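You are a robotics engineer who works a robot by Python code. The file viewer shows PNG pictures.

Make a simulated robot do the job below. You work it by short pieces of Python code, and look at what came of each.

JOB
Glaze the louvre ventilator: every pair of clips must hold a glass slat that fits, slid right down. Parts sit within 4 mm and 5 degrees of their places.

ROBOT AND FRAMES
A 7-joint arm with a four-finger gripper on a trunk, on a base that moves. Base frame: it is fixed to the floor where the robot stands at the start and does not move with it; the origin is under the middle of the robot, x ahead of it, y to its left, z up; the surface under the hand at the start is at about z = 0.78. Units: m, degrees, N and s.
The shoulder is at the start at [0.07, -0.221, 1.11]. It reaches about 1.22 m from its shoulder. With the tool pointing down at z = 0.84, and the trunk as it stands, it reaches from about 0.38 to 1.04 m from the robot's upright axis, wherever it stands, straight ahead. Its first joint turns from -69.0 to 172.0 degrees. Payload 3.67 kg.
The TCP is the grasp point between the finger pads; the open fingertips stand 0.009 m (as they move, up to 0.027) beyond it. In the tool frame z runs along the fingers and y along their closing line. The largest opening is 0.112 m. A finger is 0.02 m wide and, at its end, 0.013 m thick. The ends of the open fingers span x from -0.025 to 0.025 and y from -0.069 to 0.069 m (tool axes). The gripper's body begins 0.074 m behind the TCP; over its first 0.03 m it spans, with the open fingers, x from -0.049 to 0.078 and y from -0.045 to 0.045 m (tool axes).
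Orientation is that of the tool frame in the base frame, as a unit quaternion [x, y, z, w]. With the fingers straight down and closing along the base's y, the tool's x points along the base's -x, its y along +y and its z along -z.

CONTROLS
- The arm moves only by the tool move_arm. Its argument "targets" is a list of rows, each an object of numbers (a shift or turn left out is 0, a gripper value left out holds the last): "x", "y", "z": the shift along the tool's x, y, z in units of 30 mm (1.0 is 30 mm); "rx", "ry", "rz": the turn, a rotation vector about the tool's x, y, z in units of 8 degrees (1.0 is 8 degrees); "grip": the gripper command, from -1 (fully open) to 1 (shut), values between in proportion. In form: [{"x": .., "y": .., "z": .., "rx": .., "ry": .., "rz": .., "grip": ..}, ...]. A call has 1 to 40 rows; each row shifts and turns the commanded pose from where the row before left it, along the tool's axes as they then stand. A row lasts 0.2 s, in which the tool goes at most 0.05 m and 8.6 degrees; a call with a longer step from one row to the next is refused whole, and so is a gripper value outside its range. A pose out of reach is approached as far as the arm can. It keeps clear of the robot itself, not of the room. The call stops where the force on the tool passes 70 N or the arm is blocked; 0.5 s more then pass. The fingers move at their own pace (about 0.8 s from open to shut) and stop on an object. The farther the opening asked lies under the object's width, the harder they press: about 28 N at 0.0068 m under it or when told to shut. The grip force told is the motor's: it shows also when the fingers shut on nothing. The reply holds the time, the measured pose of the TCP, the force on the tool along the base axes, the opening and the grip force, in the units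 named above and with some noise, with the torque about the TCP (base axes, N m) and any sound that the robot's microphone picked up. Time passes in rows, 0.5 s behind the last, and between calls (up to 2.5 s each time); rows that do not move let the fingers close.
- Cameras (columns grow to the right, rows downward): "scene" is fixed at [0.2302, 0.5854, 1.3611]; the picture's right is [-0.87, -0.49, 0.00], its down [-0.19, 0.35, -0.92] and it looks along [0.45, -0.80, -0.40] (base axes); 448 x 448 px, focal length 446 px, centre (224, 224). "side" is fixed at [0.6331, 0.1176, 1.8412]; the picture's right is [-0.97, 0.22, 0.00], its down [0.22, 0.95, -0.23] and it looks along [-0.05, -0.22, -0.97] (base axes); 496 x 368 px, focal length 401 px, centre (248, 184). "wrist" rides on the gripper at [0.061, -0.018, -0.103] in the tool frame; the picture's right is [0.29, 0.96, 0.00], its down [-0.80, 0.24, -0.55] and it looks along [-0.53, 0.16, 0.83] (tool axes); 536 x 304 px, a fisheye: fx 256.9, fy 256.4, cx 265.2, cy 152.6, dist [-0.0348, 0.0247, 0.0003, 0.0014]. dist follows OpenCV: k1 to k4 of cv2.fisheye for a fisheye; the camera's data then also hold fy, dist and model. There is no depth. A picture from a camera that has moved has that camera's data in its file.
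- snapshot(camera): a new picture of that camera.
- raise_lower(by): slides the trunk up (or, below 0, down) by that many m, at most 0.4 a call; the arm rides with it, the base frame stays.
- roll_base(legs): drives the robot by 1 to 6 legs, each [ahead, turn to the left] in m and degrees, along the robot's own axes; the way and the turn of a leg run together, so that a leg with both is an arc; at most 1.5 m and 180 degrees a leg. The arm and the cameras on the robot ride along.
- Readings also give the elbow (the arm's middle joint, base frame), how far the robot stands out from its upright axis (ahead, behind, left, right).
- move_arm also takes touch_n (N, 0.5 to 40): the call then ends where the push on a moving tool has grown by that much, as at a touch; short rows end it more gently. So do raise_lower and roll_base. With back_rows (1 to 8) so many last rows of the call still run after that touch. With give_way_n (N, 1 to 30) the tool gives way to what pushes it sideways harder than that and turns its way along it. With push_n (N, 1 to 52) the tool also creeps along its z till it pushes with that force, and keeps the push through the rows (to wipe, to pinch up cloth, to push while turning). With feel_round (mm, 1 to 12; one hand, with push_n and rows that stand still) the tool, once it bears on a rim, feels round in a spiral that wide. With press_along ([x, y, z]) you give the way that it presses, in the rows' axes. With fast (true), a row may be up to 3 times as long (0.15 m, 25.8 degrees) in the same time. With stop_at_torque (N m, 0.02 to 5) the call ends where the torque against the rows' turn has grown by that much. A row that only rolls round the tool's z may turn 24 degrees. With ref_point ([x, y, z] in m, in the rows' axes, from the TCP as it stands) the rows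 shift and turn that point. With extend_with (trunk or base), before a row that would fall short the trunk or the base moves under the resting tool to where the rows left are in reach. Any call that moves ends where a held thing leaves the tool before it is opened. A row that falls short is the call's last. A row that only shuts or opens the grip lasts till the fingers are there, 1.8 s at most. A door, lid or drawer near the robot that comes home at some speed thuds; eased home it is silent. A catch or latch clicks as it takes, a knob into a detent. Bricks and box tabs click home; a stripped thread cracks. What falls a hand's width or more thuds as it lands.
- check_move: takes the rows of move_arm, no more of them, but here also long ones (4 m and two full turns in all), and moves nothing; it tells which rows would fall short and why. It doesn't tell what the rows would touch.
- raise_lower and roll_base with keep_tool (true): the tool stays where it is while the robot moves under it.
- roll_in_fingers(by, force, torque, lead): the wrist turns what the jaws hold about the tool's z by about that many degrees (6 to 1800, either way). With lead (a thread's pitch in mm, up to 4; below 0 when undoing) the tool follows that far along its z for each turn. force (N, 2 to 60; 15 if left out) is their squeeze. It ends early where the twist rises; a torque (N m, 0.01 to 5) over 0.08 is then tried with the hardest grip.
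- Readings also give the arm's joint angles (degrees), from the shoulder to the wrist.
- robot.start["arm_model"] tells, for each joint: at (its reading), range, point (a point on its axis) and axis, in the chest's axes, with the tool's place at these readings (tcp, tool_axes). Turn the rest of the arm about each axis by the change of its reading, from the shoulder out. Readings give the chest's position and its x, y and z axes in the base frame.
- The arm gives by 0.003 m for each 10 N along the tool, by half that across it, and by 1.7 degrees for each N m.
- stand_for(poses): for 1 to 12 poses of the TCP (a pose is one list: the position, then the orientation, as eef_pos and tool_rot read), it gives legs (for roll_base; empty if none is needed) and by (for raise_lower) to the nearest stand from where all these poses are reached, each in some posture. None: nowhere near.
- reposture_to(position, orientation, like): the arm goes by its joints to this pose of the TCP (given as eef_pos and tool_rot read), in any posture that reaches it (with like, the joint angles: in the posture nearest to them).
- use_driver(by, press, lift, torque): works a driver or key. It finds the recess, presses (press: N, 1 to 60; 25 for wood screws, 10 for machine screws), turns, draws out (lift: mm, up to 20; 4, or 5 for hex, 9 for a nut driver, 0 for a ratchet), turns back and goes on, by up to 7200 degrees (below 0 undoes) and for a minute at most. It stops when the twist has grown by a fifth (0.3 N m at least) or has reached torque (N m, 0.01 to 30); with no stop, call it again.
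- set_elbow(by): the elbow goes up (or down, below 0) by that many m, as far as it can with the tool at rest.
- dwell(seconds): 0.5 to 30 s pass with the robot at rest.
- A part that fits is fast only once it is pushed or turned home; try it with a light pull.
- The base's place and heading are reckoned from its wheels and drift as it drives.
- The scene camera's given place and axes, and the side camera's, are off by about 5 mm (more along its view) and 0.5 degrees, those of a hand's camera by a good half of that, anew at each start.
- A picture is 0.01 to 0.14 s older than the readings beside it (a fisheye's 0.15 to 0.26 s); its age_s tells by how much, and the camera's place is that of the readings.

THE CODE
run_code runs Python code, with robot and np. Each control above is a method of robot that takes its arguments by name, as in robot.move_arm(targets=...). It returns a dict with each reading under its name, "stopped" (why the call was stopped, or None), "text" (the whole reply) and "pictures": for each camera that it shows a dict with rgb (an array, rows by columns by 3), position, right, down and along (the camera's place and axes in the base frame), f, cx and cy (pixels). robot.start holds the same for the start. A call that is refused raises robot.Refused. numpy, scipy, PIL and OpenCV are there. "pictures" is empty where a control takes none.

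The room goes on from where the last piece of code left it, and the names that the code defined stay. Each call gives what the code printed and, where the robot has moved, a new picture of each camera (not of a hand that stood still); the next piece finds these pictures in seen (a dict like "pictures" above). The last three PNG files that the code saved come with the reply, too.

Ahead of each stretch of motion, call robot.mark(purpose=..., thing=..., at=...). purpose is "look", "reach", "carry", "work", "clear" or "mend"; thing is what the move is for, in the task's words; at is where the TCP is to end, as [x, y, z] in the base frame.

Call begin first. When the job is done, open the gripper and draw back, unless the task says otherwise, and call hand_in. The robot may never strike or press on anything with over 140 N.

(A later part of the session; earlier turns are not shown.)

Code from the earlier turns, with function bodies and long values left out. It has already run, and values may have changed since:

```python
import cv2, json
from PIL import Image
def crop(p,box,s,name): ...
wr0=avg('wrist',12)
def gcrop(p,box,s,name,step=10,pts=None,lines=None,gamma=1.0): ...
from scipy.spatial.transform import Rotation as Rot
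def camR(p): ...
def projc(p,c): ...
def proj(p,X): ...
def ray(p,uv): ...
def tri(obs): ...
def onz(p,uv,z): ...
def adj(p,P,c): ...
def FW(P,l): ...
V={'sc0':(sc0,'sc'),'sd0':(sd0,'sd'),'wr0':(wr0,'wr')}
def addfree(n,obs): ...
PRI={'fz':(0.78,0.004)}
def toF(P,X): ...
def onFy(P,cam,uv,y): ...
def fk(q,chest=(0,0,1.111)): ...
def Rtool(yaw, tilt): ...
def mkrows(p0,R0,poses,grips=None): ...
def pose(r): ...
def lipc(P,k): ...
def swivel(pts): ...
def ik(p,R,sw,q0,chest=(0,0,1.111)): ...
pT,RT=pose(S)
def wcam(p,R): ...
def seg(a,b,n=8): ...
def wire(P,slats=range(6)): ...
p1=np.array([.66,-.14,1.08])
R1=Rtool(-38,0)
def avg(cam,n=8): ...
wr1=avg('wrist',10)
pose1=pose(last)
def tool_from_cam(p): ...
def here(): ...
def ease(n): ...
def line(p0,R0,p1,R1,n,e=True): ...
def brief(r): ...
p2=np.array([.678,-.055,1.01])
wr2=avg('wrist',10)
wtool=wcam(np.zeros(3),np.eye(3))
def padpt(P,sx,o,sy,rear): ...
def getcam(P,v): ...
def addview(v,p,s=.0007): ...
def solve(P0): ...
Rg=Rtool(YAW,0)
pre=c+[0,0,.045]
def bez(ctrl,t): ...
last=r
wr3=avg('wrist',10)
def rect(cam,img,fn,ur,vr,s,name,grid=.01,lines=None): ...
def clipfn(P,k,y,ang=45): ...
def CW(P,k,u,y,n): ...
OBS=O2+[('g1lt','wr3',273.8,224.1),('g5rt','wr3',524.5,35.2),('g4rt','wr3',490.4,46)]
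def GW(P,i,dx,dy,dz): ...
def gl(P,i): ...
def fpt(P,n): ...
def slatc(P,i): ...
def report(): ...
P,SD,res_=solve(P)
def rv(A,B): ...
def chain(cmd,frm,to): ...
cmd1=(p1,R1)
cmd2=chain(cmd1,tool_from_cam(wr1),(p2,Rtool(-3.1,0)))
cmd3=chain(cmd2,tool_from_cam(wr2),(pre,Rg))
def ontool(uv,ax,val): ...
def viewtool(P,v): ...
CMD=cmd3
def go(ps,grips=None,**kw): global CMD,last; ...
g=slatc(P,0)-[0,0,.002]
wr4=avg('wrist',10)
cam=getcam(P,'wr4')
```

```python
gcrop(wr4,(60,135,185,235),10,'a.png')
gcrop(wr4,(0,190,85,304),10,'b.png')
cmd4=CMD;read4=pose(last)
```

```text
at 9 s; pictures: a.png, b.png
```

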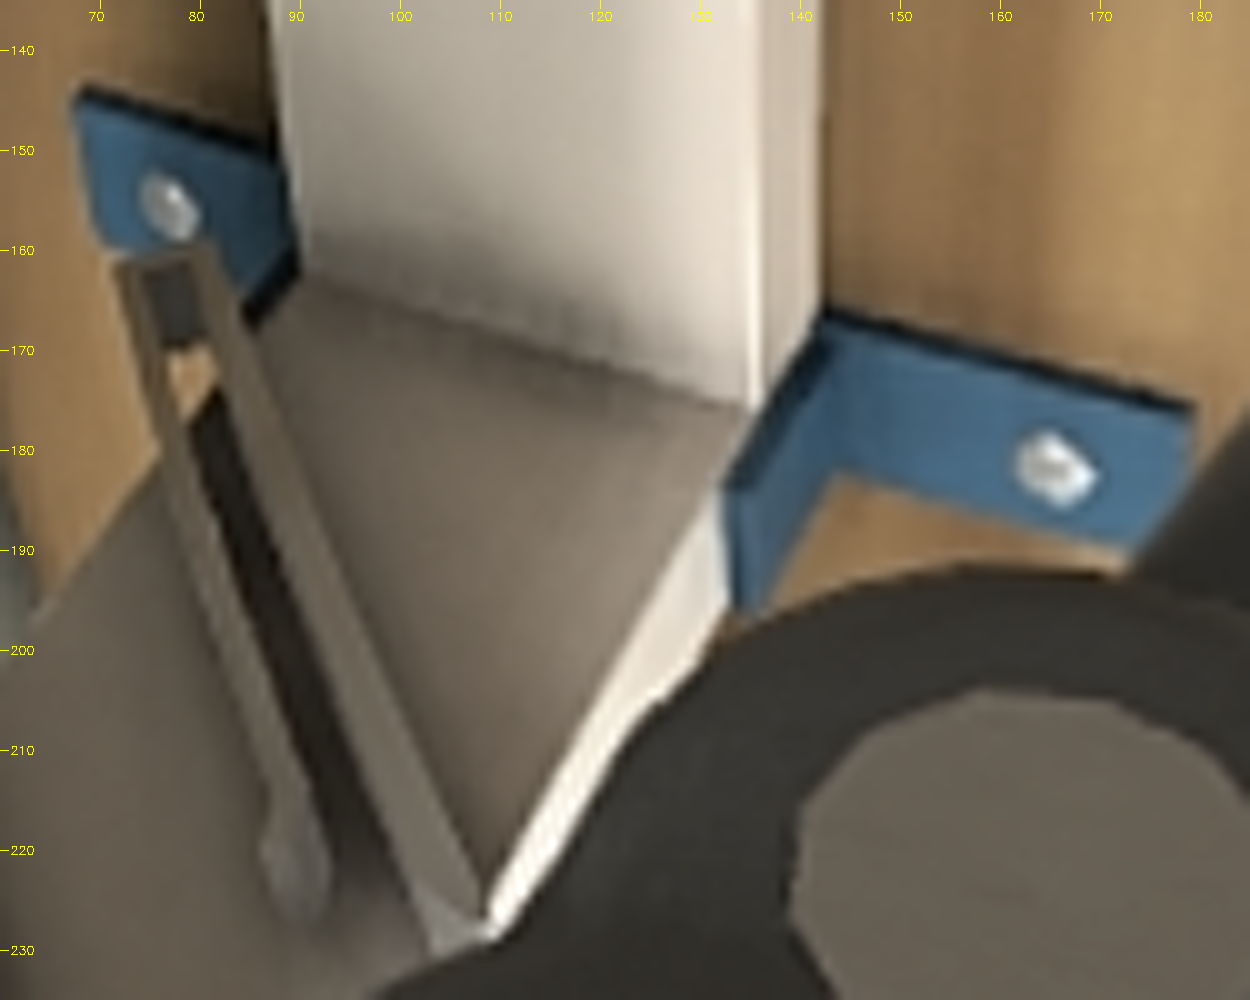

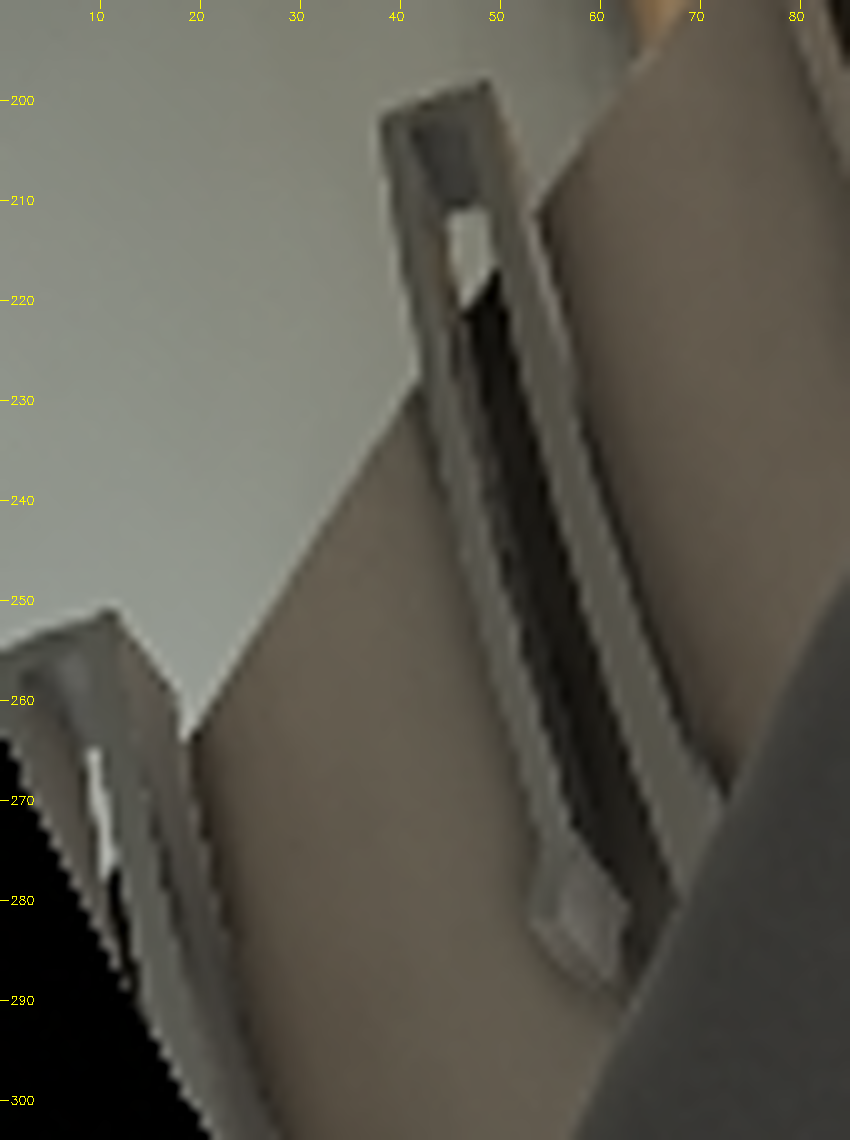

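```python
OBS+=[(n,'wr4',a,b) for n,a,b in [('screwLf',165.4,181.8),('screwLb',77,155.7),('endL0h',70.9,161.2),('endL0l',80.9,158.8),('endL1h',37.7,201.6),('endL1l',49,197.7),('endL2l',11.3,250.7),('sillLf',135.2,176.2),('sillLb',90,162.2),('kneeL0',86.8,213.5),('kneeL1',53.7,274.5),('lipL0i',108.7,227.3)]]
# per-view rotation freedom, and commanded/read poses as further priors
def getcam(P,v):
    p,c=V[v];q=adj(p,P,c)
    if v+'_x' in P: q['position']=q['position']+[P[v+'_x'],P[v+'_y'],P[v+'_z']]
    if v+'_a' in P:
        q['right'],q['down'],q['along']=camR(q)@Rot.from_rotvec(np.radians([P[v+'_a'],P[v+'_b'],P[v+'_c']])).as_matrix().T
    return q
def addview(v,p,others=()):
    V[v]=(p,'wr');t=tool_from_cam(p)[0];m=np.mean([t]+list(others),0)-t
    for k,x in zip('xyz',m): P[v+'_'+k]=x;PRI[v+'_'+k]=(x,.0008/np.sqrt(1+len(others)))
    for k in'abc': P[v+'_'+k]=0.;PRI[v+'_'+k]=(0,.07)
wtool=wcam(np.zeros(3),np.eye(3))
addview('wr0',wr0,[pT]);addview('wr1',wr1,[cmd1[0],pose1[0]]);addview('wr2',wr2,[cmd2[0],np.array([0.6796,-0.0538,1.0113])]);addview('wr3',wr3,[cmd3[0],np.array([0.6915,0.0347,0.9287])]);addview('wr4',wr4,[cmd4[0],read4[0]])
PRI['ang']=(45,.3)
def report():
    print(' | '.join(f'{k} {P[k]:.4f}±{SD[k]:.4f}' for k in P if '_' not in k and k[:2] not in('sc','sd')))
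    rr=res_[:2*len(OBS)].reshape(-1,2)*.4;print('rms',np.sqrt(np.mean(rr**2)))
    print([(o[0],o[1],x.round(1).tolist()) for o,x in zip(OBS,rr) if abs(x).max()>.8][:15])
P,SD,res_=solve(P);report()
for v,c in(('wr1',cmd1),('wr2',cmd2),('wr3',cmd3),('wr4',cmd4)):
    t=viewtool(P,v);print(v,(t[0]-c[0])*1e3,rv(t[1],c[1]))
t=viewtool(P,'wr4');print('slat top mid in tool',t[1].T@(slatc(P,0)-t[0]),'bottom',t[1].T@(slatc(P,0)-[0,0,.1]-t[0]))
# side-view planner
from matplotlib.path import Path as _P
```

```text
fx 0.7984±0.0005 | fy 0.0264±0.0005 | fz 0.7778±0.0013 | yaw -3.3832±0.0869 | Wo 0.2972±0.0007 | Wi 0.2620±0.0006 | D 0.0599±0.0004 | H 0.3414±0.0011 | hd 0.0178±0.0006 | lipx -0.0064±0.0003 | lipz 0.0970±0.0008 | pitch 0.0623±0.0002 | lipw 0.0129±0.0002 | sx 0.0305±0.0003 | sz 0.0042±0.0008 | wrtx -0.0037±0.0002 | wrty 0.0008±0.0004 | wrtz 0.0017±0.0007 | wrrx -0.1557±0.0614 | wrry -0.0645±0.0690 | wrrz -0.0646±0.0640 | pxo 0.0248±0.0002 | pxi 0.0051±0.0001 | py 0.0563±0.0002 | pz 0.0085±0.0006 | pL 0.0450±0.0010 | ang 44.6762±0.1682 | ue 0.0970±0.0004 | nc 0.0078±0.0003 | nh 0.0060±0.0001 | uk 0.0200±0.0003 | hs 0.0176±0.0008 | gx0 -0.1077±0.0004 | gy0 0.0015±0.0003 | gx1 -0.1420±0.0004 | gy1 -0.0084±0.0003 | gx2 -0.1761±0.0005 | gy2 -0.0072±0.0003 | gx3 -0.2102±0.0005 | gy3 0.0045±0.0003 | gx4 -0.2445±0.0006 | gy4 0.0089±0.0004 | gx5 -0.2787±0.0006 | gy5 -0.0041±0.0004 | gL 0.2586±0.0006 | gS 0.2253±0.0006 | gz 0.1082±0.0009 | gc 0.0005±0.0004 | gt 0.0050±0.0010 | gyaw 0.0895±0.0702
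rms 0.2673533422468531
[('lipL3o', 'sc0', [0.8, 0.1])]
wr1 [-0.5629 -0.7308 -0.8114] [ 0.0825  0.2846 -0.1922]
wr2 [ 0.1145 -0.1335  1.8309] [ 0.2783 -0.0513 -0.0495]
wr3 [0.4492 0.3795 0.463 ] [-0.0381 -0.3046  0.177 ]
wr4 [ 0.1372 -0.1157 -0.7643] [-0.0685 -0.0381  0.0653]
slat top mid in tool [-0.0007  0.0002 -0.0022] bottom [-0.0009  0.0003  0.0978]
Traceback (most recent call last):
  File "code25", line 26, in <module>
    from matplotlib.path import Path as _P
ModuleNotFoundError: No module named 'matplotlib'
at 9 s; pictures: none, as the robot has not moved
```

```python
YAW=P['yaw'];ANG=44.85
Rg=Rtool(YAW,0);Ri=Rtool(YAW,ANG)
def xz(X): return toF(P,X)[...,[0,2]]
def box2(x0,x1,z0,z1): return np.array([[x0,z0],[x1,z0],[x1,z1],[x0,z1]],float)
def clip2(k,un): return np.array([xz(CW(P,k,u,0,P['nc']+n)) for u,n in un])
def obstacles(inrack,placed):
    O={f'slat{i}':box2(P[f'gx{i}']-.0025,P[f'gx{i}']+.0025,.008,P['gz']) for i in inrack}
    O['head']=box2(0,P['D'],P['H']-P['hd'],P['H']);O['sill']=box2(0,P['D'],0,.018)
    for k in placed: O[f'placed{k}']=clip2(k,box2(-.007,.094,-.003,.003))
    Cl={f'clip{k}':clip2(k,[(0,-.009),(.097,-.006),(.097,.006),(.012,.009),(-.001,-.006)]) for k in range(4)}
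    return O,Cl
def handpoly(w):
    h=w/2;s=[(h+.013,.026),(h+.014,-.014),(h+.02,-.019),(h+.02,-.03),(.036,-.074),(.045,-.074),(.045,-.17),(.055,-.19),(.055,-.27)]
    return np.array([[0,y,z] for y,z in s]+[[0,-y,z] for y,z in s[::-1]])
def pdist(A,B):
    f=lambda A,B:min(-cv2.pointPolygonTest((B*1000).astype(np.float32),(float(a[0]*1000),float(a[1]*1000)),True) for a in A)
    return min(f(A,B),f(B,A))
def dense(p0,R0,ps,m=4):
    o=[]
    for q,Q in ps: o+=line(p0,R0,q,Q,m,False);p0,R0=q,Q
    return o
def checkpath(ps,inrack,placed,held=None,w=.005,name='a.png',start=None):
    O,Cl=obstacles(inrack,placed);im=np.full((1000,1000,3),255,np.uint8)
    T=lambda A:np.c_[(A[:,0]+.38)*2000,1000-A[:,1]*2000].astype(np.int32)
    md={};st=start or CMD
    for j,(p,R) in enumerate(dense(*st,ps)):
        Hh=xz(handpoly(w)@R.T+p)
        for n,B in O.items(): md['hand-'+n]=min(md.get('hand-'+n,1e9),pdist(Hh,B))
        if j%4==3: cv2.polylines(im,[T(Hh)],True,(190,190,190),1)
        if held is not None:
            Sl=xz(np.array([[0,y,z] for y,z in box2(-.0025,.0025,held,held+.1)])@R.T+p)
            for n,B in {**O,**Cl}.items(): md['glass-'+n]=min(md.get('glass-'+n,1e9),pdist(Sl,B))
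            if j%4==3: cv2.polylines(im,[T(Sl)],True,(0,160,0),1)
    for B in list(O.values())+list(Cl.values()): cv2.polylines(im,[T(B)],True,(200,0,0),1)
    cv2.polylines(im,[T(box2(-.3,-.088,0,.04))],True,(120,60,0),1)
    Image.fromarray(im).save(name)
    rows=mkrows(*st,ps)
    print({k:round(v,1) for k,v in md.items() if v<30},'max step',max(np.linalg.norm([r['x'],r['y'],r['z']]) for r in rows)*30,max(np.linalg.norm([r['rx'],r['ry'],r['rz']]) for r in rows)*8)
    return md
def smooth(t): t=np.clip(t,0,1);return t*t*(3-2*t)
def retime(f,step=.03,dang=5.5):
    ts=np.linspace(0,1,201);q=[f(t) for t in ts]
    s=np.r_[0,np.cumsum([max(np.linalg.norm(a[0]-b[0])/step,np.linalg.norm(rv(a[1],b[1]))/dang) for a,b in zip(q[:-1],q[1:])])]
    n=int(np.ceil(s[-1]/.73));return [f(np.interp(e*s[-1],s,ts)) for e in np.clip(ease(n),0,1)]
def carry(k,tip,u0=-.008,lift=.10,back=.06):
    # tip: the leading edge's middle in the tool frame
    a=CMD[0]+CMD[1]@tip;b=CW(P,k,u0,0,P['nc']);up=np.array([0,0,1.]);a1=a+up*.04
    def f(t):
        if t<.2: return a+up*.04*t/.2-Rg@tip,Rg
        s=(t-.2)/.8;R=Rtool(YAW,ANG*smooth(s))
        return bez([a1,a+up*lift,b-Ri[:,2]*back,b],s)-R@tip,R
    return retime(f)
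tip=np.array([-.0008,0,.0978])
ps=carry(0,tip,lift=.11,back=.04);checkpath(ps,[1,2,3,4,5],[],held=-.002);print(len(ps),robot.check_move(targets=mkrows(*CMD,ps+[(ps[-1][0]+Ri[:,2]*.105,Ri)]))['text'])
```

```text
{'hand-slat1': 15.8, 'glass-slat1': 29.4, 'glass-clip0': 7.6} max step 23.77488232104176 5.375973983196156
14 every row is in reach
at 9 s; pictures: scene, wrist, side, a.png
```

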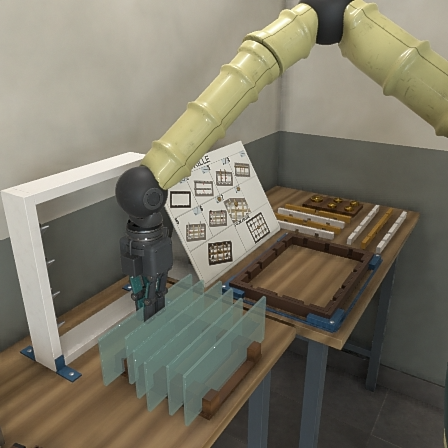

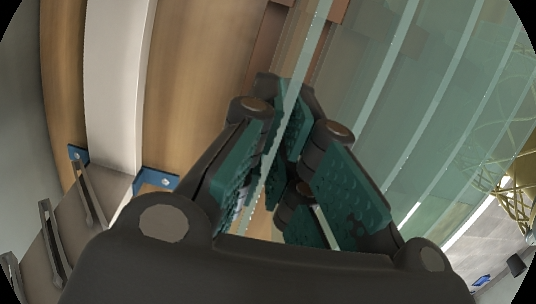

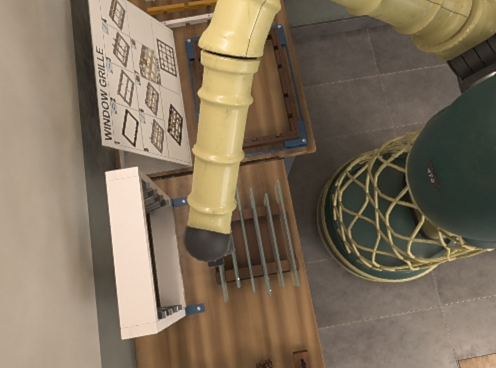

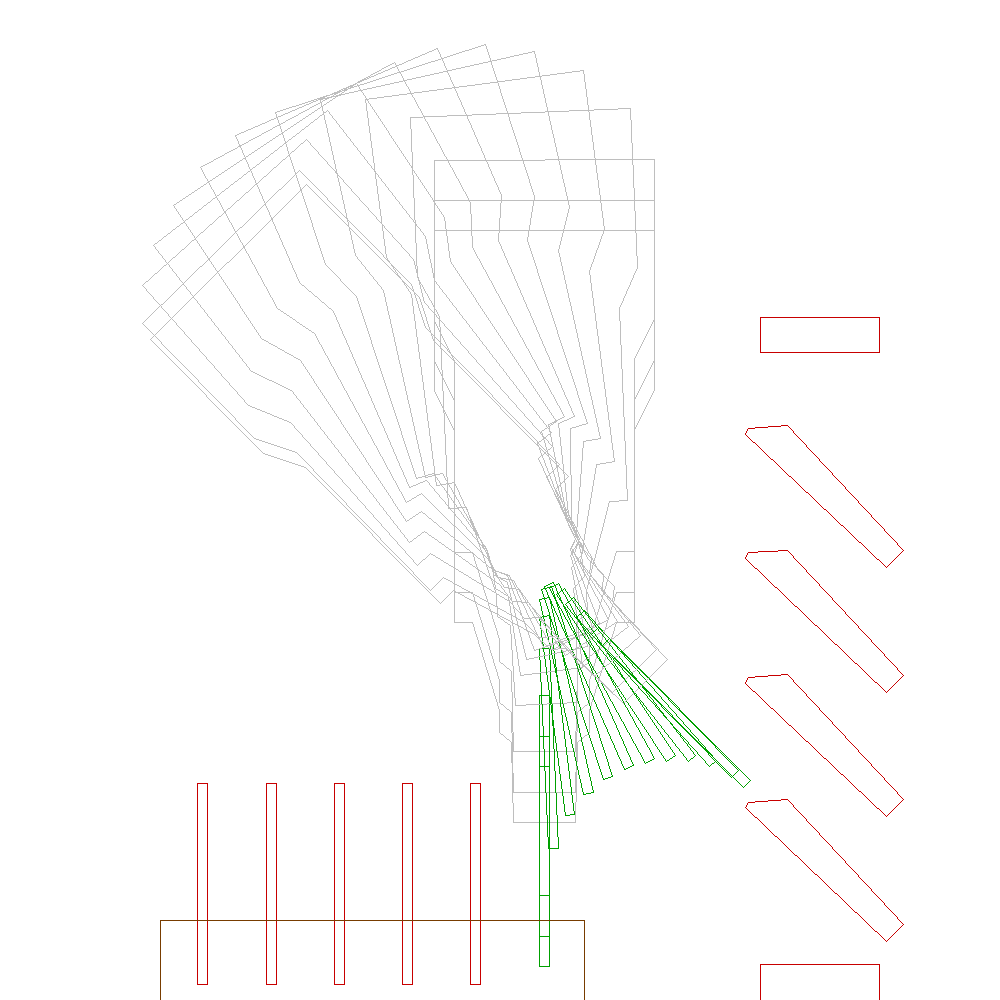

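```python
ps=carry(0,tip,u0=-.011,lift=.11,back=.035)
robot.mark(purpose='carry',thing='glass slat into the lowest pair of clips',at=(CW(P,0,.094,0,P['nc'])-Ri@tip).tolist())
r=go(ps)
wr5=avg('wrist',10);sc5=avg('scene',4);sd5=avg('side',4)
addview('wr5',wr5,[CMD[0],pose(r)[0]]);cam=getcam(P,'wr5');cmd5=CMD
def heldlines(p,R,tip):
    Ls=[]
    for y in(-.0025,.0025):
        c=[tip+[x,y,z] for x,z in box2(-P['gL']/2,P['gL']/2,-.1,0)]
        Ls+=[seg(c[i],c[(i+1)%4],12)@R.T+p for i in range(4)]
    return Ls
gcrop(wr5,(130,60,330,250),6,'a.png',pts=[proj(cam,fpt(P,n))[0] for n in['screwLf','screwLb','lipL0i','lipL0o','lipL1i','lipL1o','endL0h','endL0l','endL1h','endL1l','sillLf','sillLb']])
gcrop(sc5,(30,200,200,350),7,'b.png')
gcrop(sd5,(140,180,240,330),7,'c.png')
```

```text
{'stopped': None, 'time': 11.9, 'eef_pos': [0.7196, 0.032, 0.9581], 'ft_force': [-0.9, -0.6, -2.8], 'ft_torque': [-0.03, 0.11, 0.0], 'grip_width': 0.0052, 'grasp_force': 26.7, 'joint angles': [143.2, -1.4, 32.9, 120.5, -116.6, -39.2, 42.4]} ["joints allow a turn about the tool's z of: [200.0, -40.0]"]
cmd [0.721  0.0302 0.9574] cam-cmd [-1.   2.3 -0.3] [0.15 0.23 0.12] read-cmd [-1.4  1.8  0.7]
at 12 s; pictures: scene, wrist, side, a.png, b.png, c.png
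```

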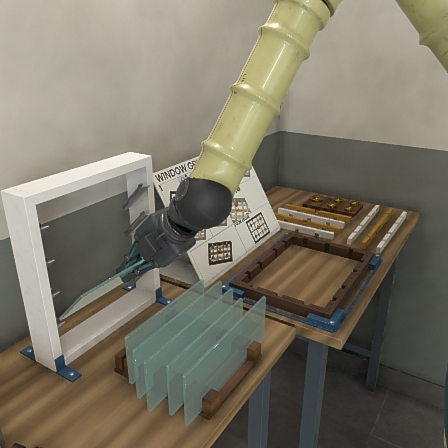

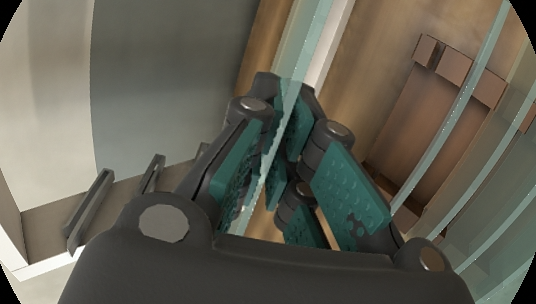

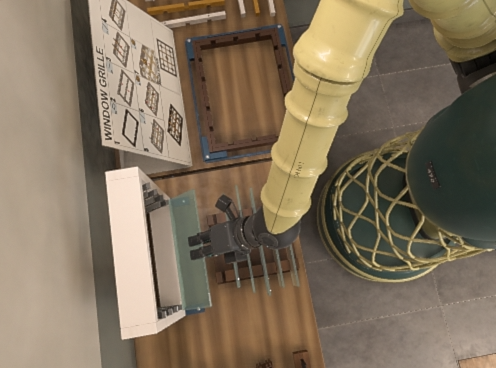

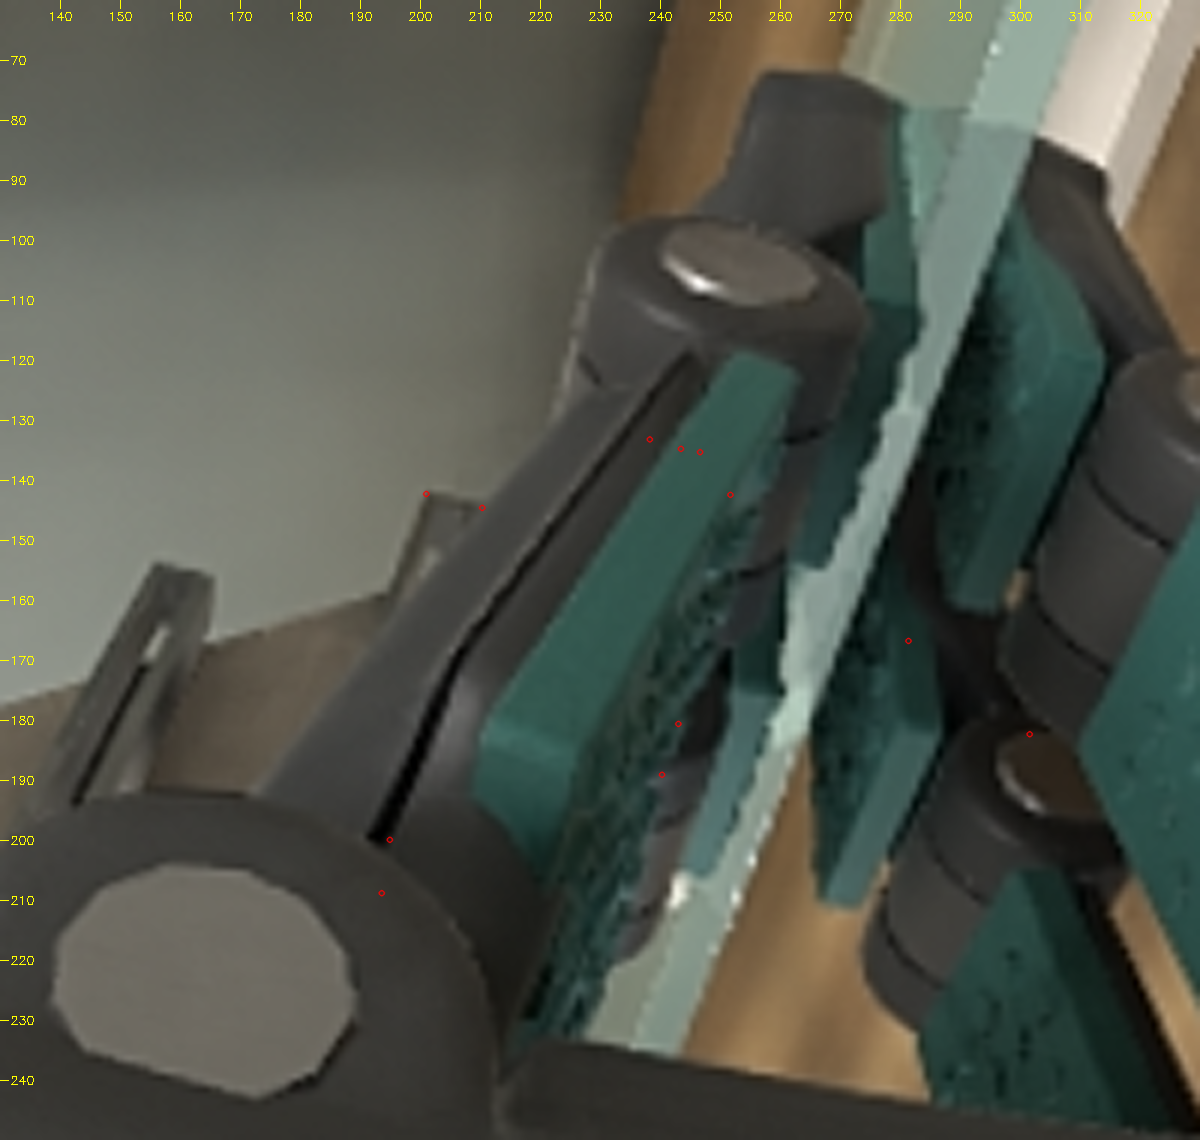

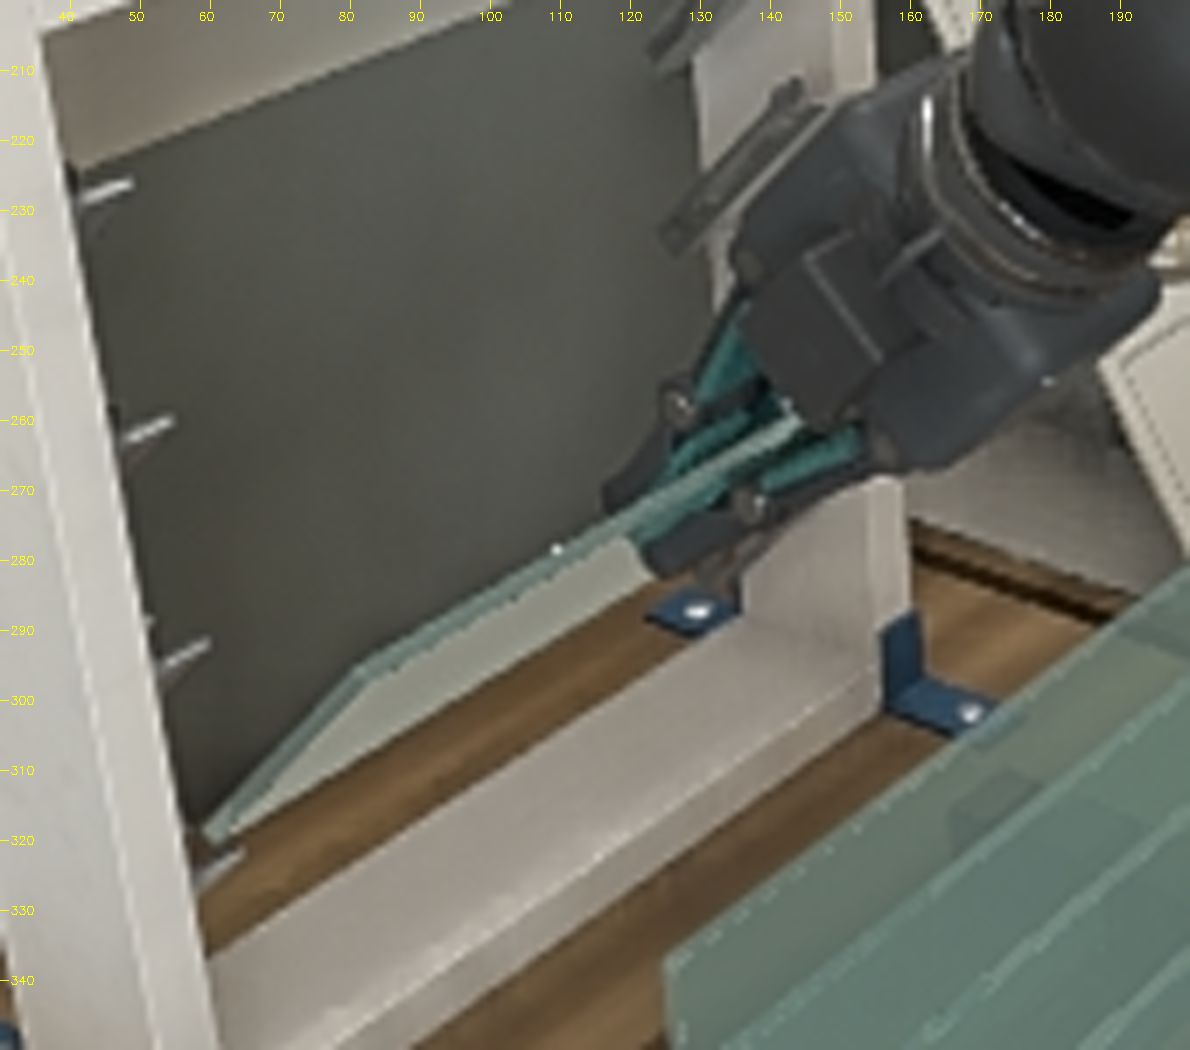

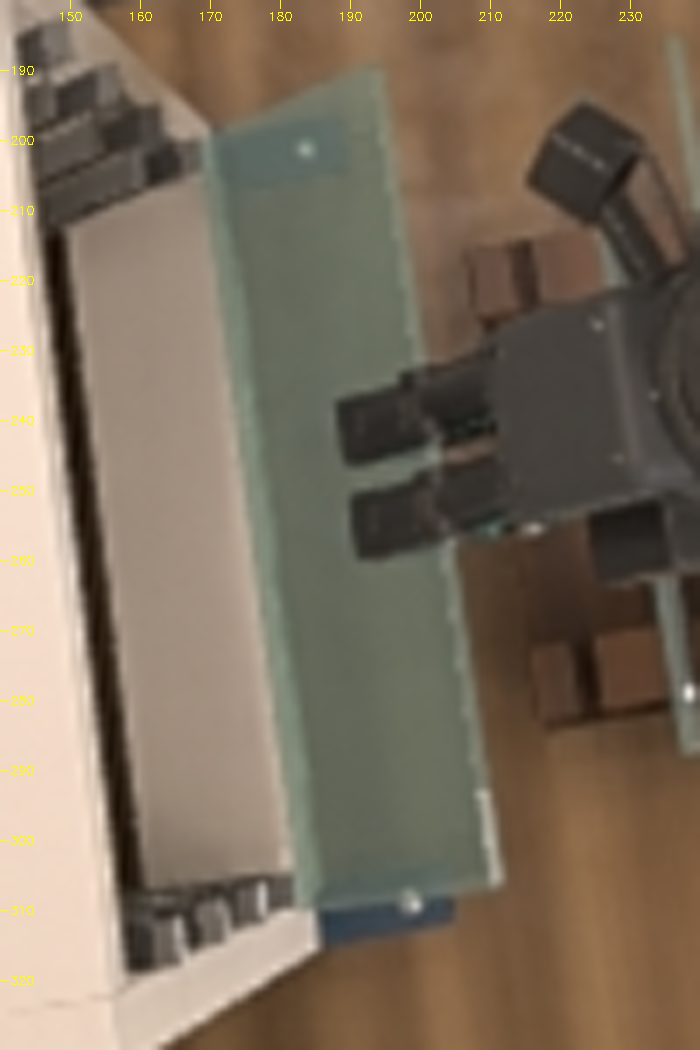

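```python
gcrop(wr5,(0,140,215,290),6,'a.png',pts=[proj(cam,fpt(P,n))[0] for n in['lipL3i','lipL3o','endL2h','endL2l','endL3h','endL3l','endL1h','ILf','kneeL3']])
gcrop(wr5,(55,145,175,265),10,'b.png')
gcrop(wr5,(0,190,90,290),10,'c.png')
for n in['lipL3i','lipL3o','endL2h','endL2l','endL3h','endL3l','endL1h','ILf','kneeL3']: print(n,proj(cam,fpt(P,n))[0].round(1))
```

```text
lipL3i [ 68.7 248. ]
lipL3o [ 73.  256.5]
endL2h [155.9 153.9]
endL2l [165.8 156.5]
endL3h [104.1 168. ]
endL3l [113.9 171. ]
endL1h [201.  142.3]
ILf [ 30.  265.2]
kneeL3 [ 66.3 223.8]
at 12 s; pictures: a.png, b.png, c.png
```

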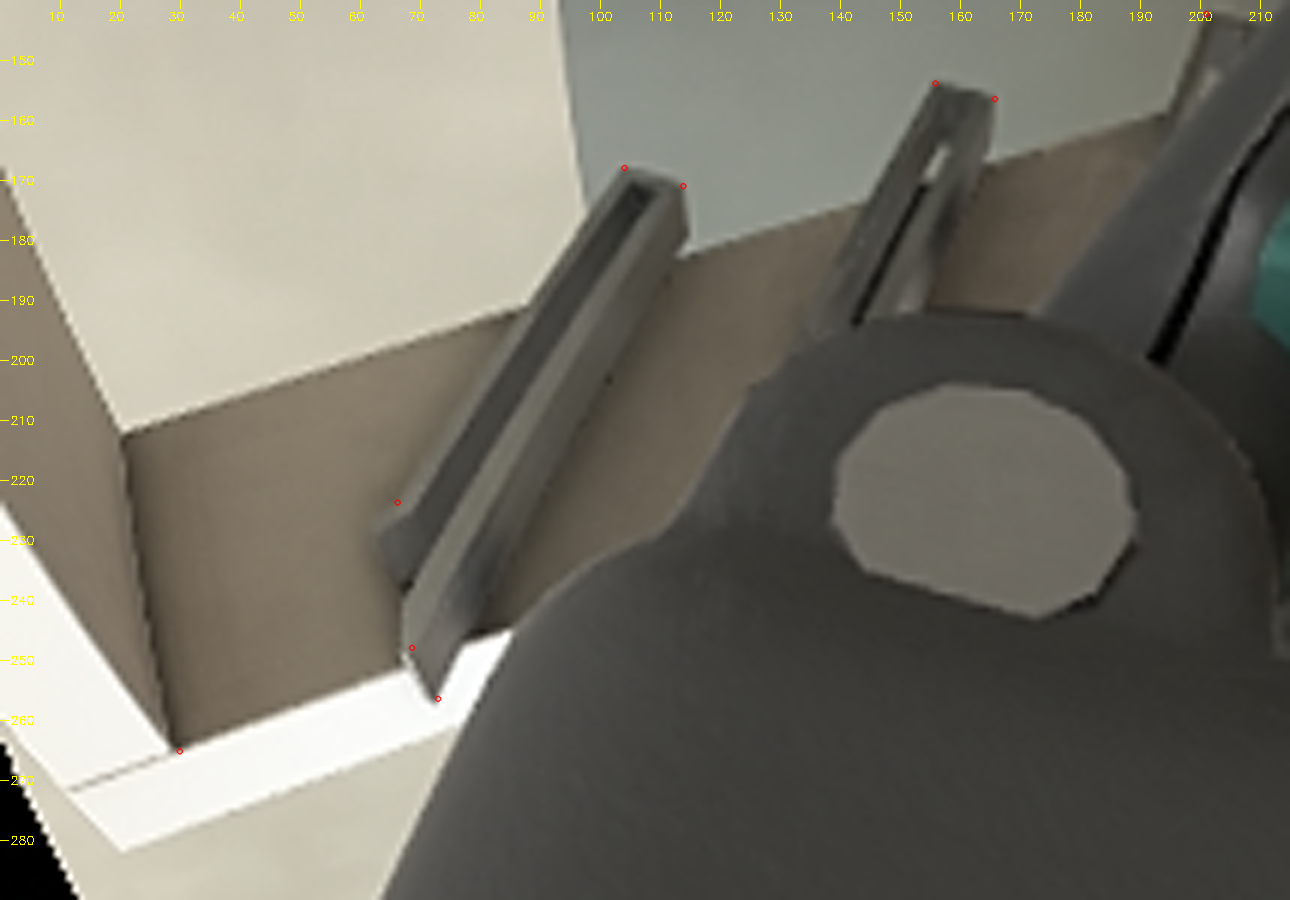

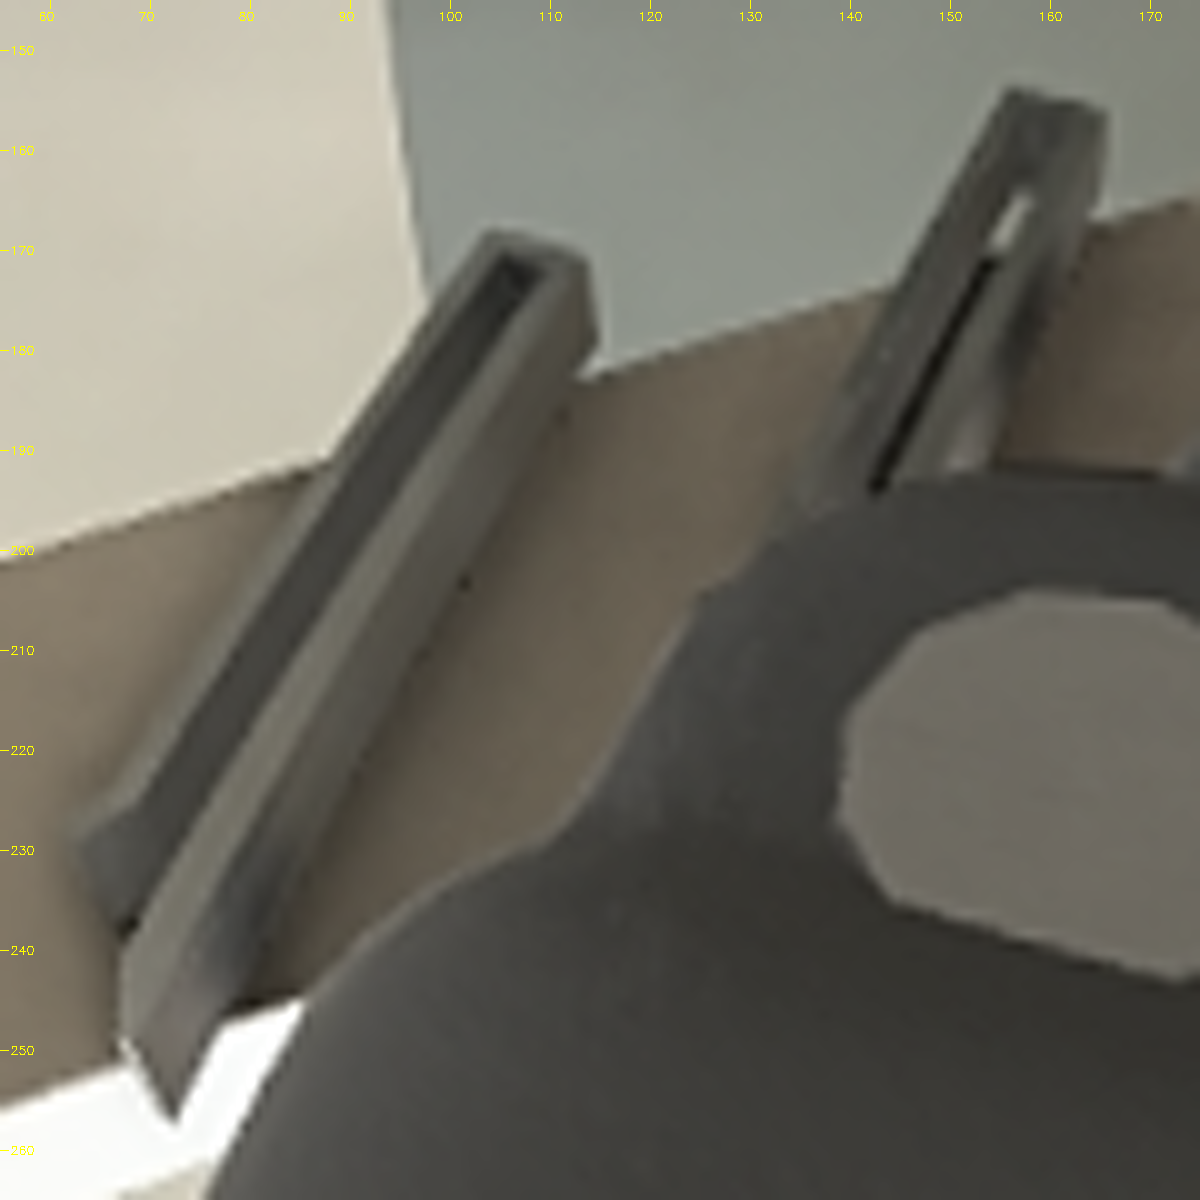

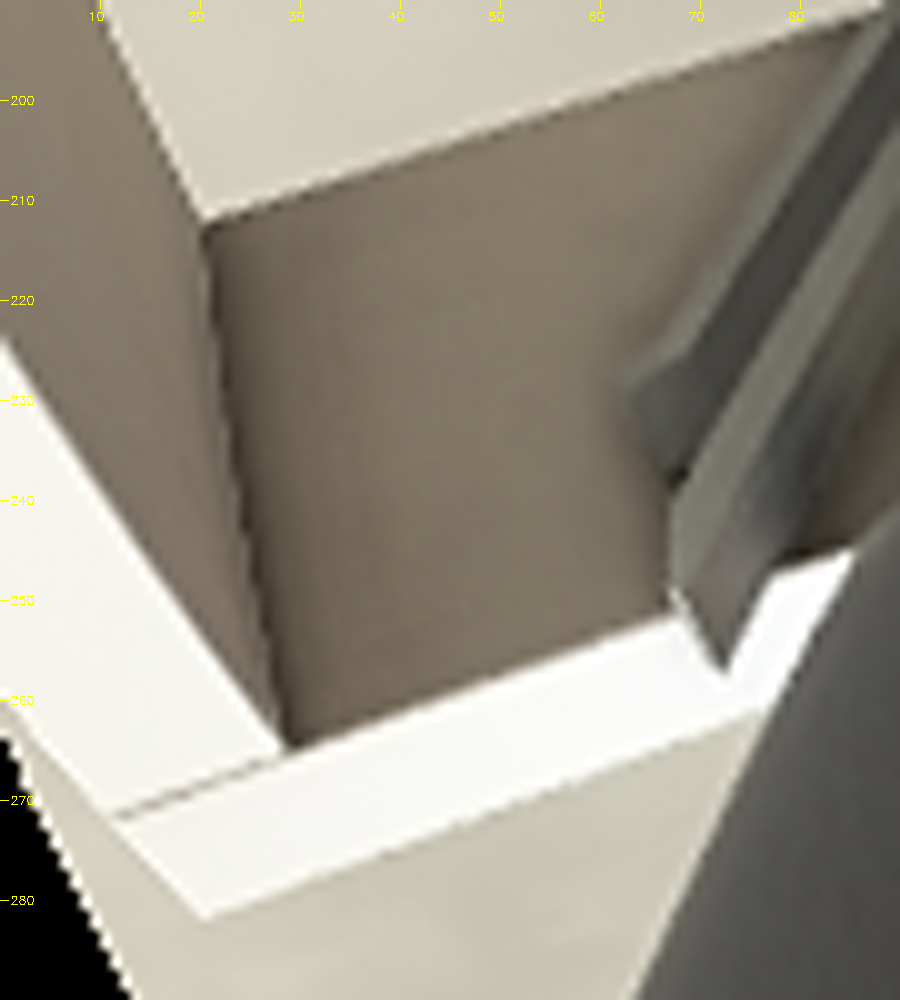

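```python
_fpt3=fpt
def fpt(P,n):
    if n=='ILb': return FW(P,[P['D'],P['Wi']/2,P['H']-P['hd']])
    return _fpt3(P,n)
OBS+=[(n,'wr5',a,b) for n,a,b in [('lipL3i',67.9,248.7),('lipL3o',72.4,257.3),('endL2h',155.9,153.4),('endL2l',165.8,156),('endL3h',104,167.6),('endL3l',113.8,170.6),('endL1h',201.2,141.7),('ILf',29,265.1),('ILb',20.1,212.5),('TLf',20.5,282.2)]]
P,SD,res_=solve(P);report()
def toC(P,k,X):
    l=toF(P,X);a=np.radians(P['ang']);dx=l[...,0]-P['lipx'];dz=l[...,2]-P['lipz']-k*P['pitch']
    return np.stack([dx*np.sin(a)-dz*np.cos(a),l[...,1],dx*np.cos(a)+dz*np.sin(a)-P['nc']],-1)
def corners(t,tip): return np.array([t[0]+t[1]@(tip+[x,0,z]) for z in(0,-.1) for x in(-P['gL']/2,P['gL']/2)])
t4=viewtool(P,'wr4');tip=t4[1].T@(slatc(P,0)-[0,0,.1]-t4[0]);print('tip',tip);tip[1]=0
t=viewtool(P,'wr5');print((t[0]-CMD[0])*1e3,rv(t[1],CMD[1]),[SD['wr5_'+k] for k in 'xyz'])
print('corners u,y,n (lead L,R; rear L,R)\n',toC(P,0,corners(t,tip))*1e3)
Ls=heldlines(*t,tip)
gcrop(sc5,(45,265,135,335),14,'a.png',lines=[proj(getcam(P,'sc0'),l) for l in Ls])
gcrop(sd5,(155,183,205,213),20,'b1.png',lines=[proj(getcam(P,'sd0'),l) for l in Ls])
gcrop(sd5,(167,290,217,320),20,'b2.png',lines=[proj(getcam(P,'sd0'),l) for l in Ls])
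Image.fromarray(np.vstack([np.array(Image.open(f)) for f in('b1.png','b2.png')])).save('b.png')
gcrop(sc5,(45,265,135,335),14,'a.png',lines=[proj(getcam(P,'sc0'),l) for l in Ls])
gcrop(wr5,(250,0,360,90),10,'c.png',lines=[proj(getcam(P,'wr5'),l) for l in Ls])
```

```text
fx 0.7983±0.0004 | fy 0.0262±0.0005 | fz 0.7780±0.0011 | yaw -3.3775±0.0837 | Wo 0.2971±0.0007 | Wi 0.2617±0.0006 | D 0.0597±0.0003 | H 0.3411±0.0010 | hd 0.0175±0.0004 | lipx -0.0066±0.0002 | lipz 0.0969±0.0008 | pitch 0.0623±0.0002 | lipw 0.0128±0.0002 | sx 0.0306±0.0003 | sz 0.0041±0.0008 | wrtx -0.0037±0.0002 | wrty 0.0006±0.0003 | wrtz 0.0020±0.0006 | wrrx -0.1421±0.0564 | wrry -0.0875±0.0622 | wrrz -0.0905±0.0616 | pxo 0.0248±0.0002 | pxi 0.0051±0.0001 | py 0.0562±0.0002 | pz 0.0086±0.0006 | pL 0.0450±0.0010 | ang 44.6445±0.1605 | ue 0.0974±0.0004 | nc 0.0077±0.0003 | nh 0.0060±0.0001 | uk 0.0203±0.0003 | hs 0.0174±0.0008 | gx0 -0.1077±0.0004 | gy0 0.0015±0.0003 | gx1 -0.1419±0.0004 | gy1 -0.0084±0.0003 | gx2 -0.1760±0.0004 | gy2 -0.0072±0.0003 | gx3 -0.2101±0.0005 | gy3 0.0046±0.0003 | gx4 -0.2444±0.0005 | gy4 0.0089±0.0003 | gx5 -0.2785±0.0006 | gy5 -0.0040±0.0004 | gL 0.2583±0.0006 | gS 0.2250±0.0006 | gz 0.1081±0.0009 | gc 0.0005±0.0004 | gt 0.0050±0.0010 | gyaw 0.0741±0.0694
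rms 0.2669984648381709
[('lipL3o', 'sc0', [0.9, 0.0])]
tip [-0.0008  0.0004  0.0978]
[-0.6104  1.7655 -0.1031] [0.1779 0.2579 0.1438] [np.float64(0.0003993251334942012), np.float64(0.0003733108184614386), np.float64(0.00034772942829608015)]
corners u,y,n (lead L,R; rear L,R)
 [[ -11.7002  131.4254   -0.7751]
 [ -10.7422 -126.8841   -0.8489]
 [-111.6994  131.0545   -0.6663]
 [-110.7414 -127.255    -0.7401]]
at 12 s; pictures: b.png, a.png, c.png
```

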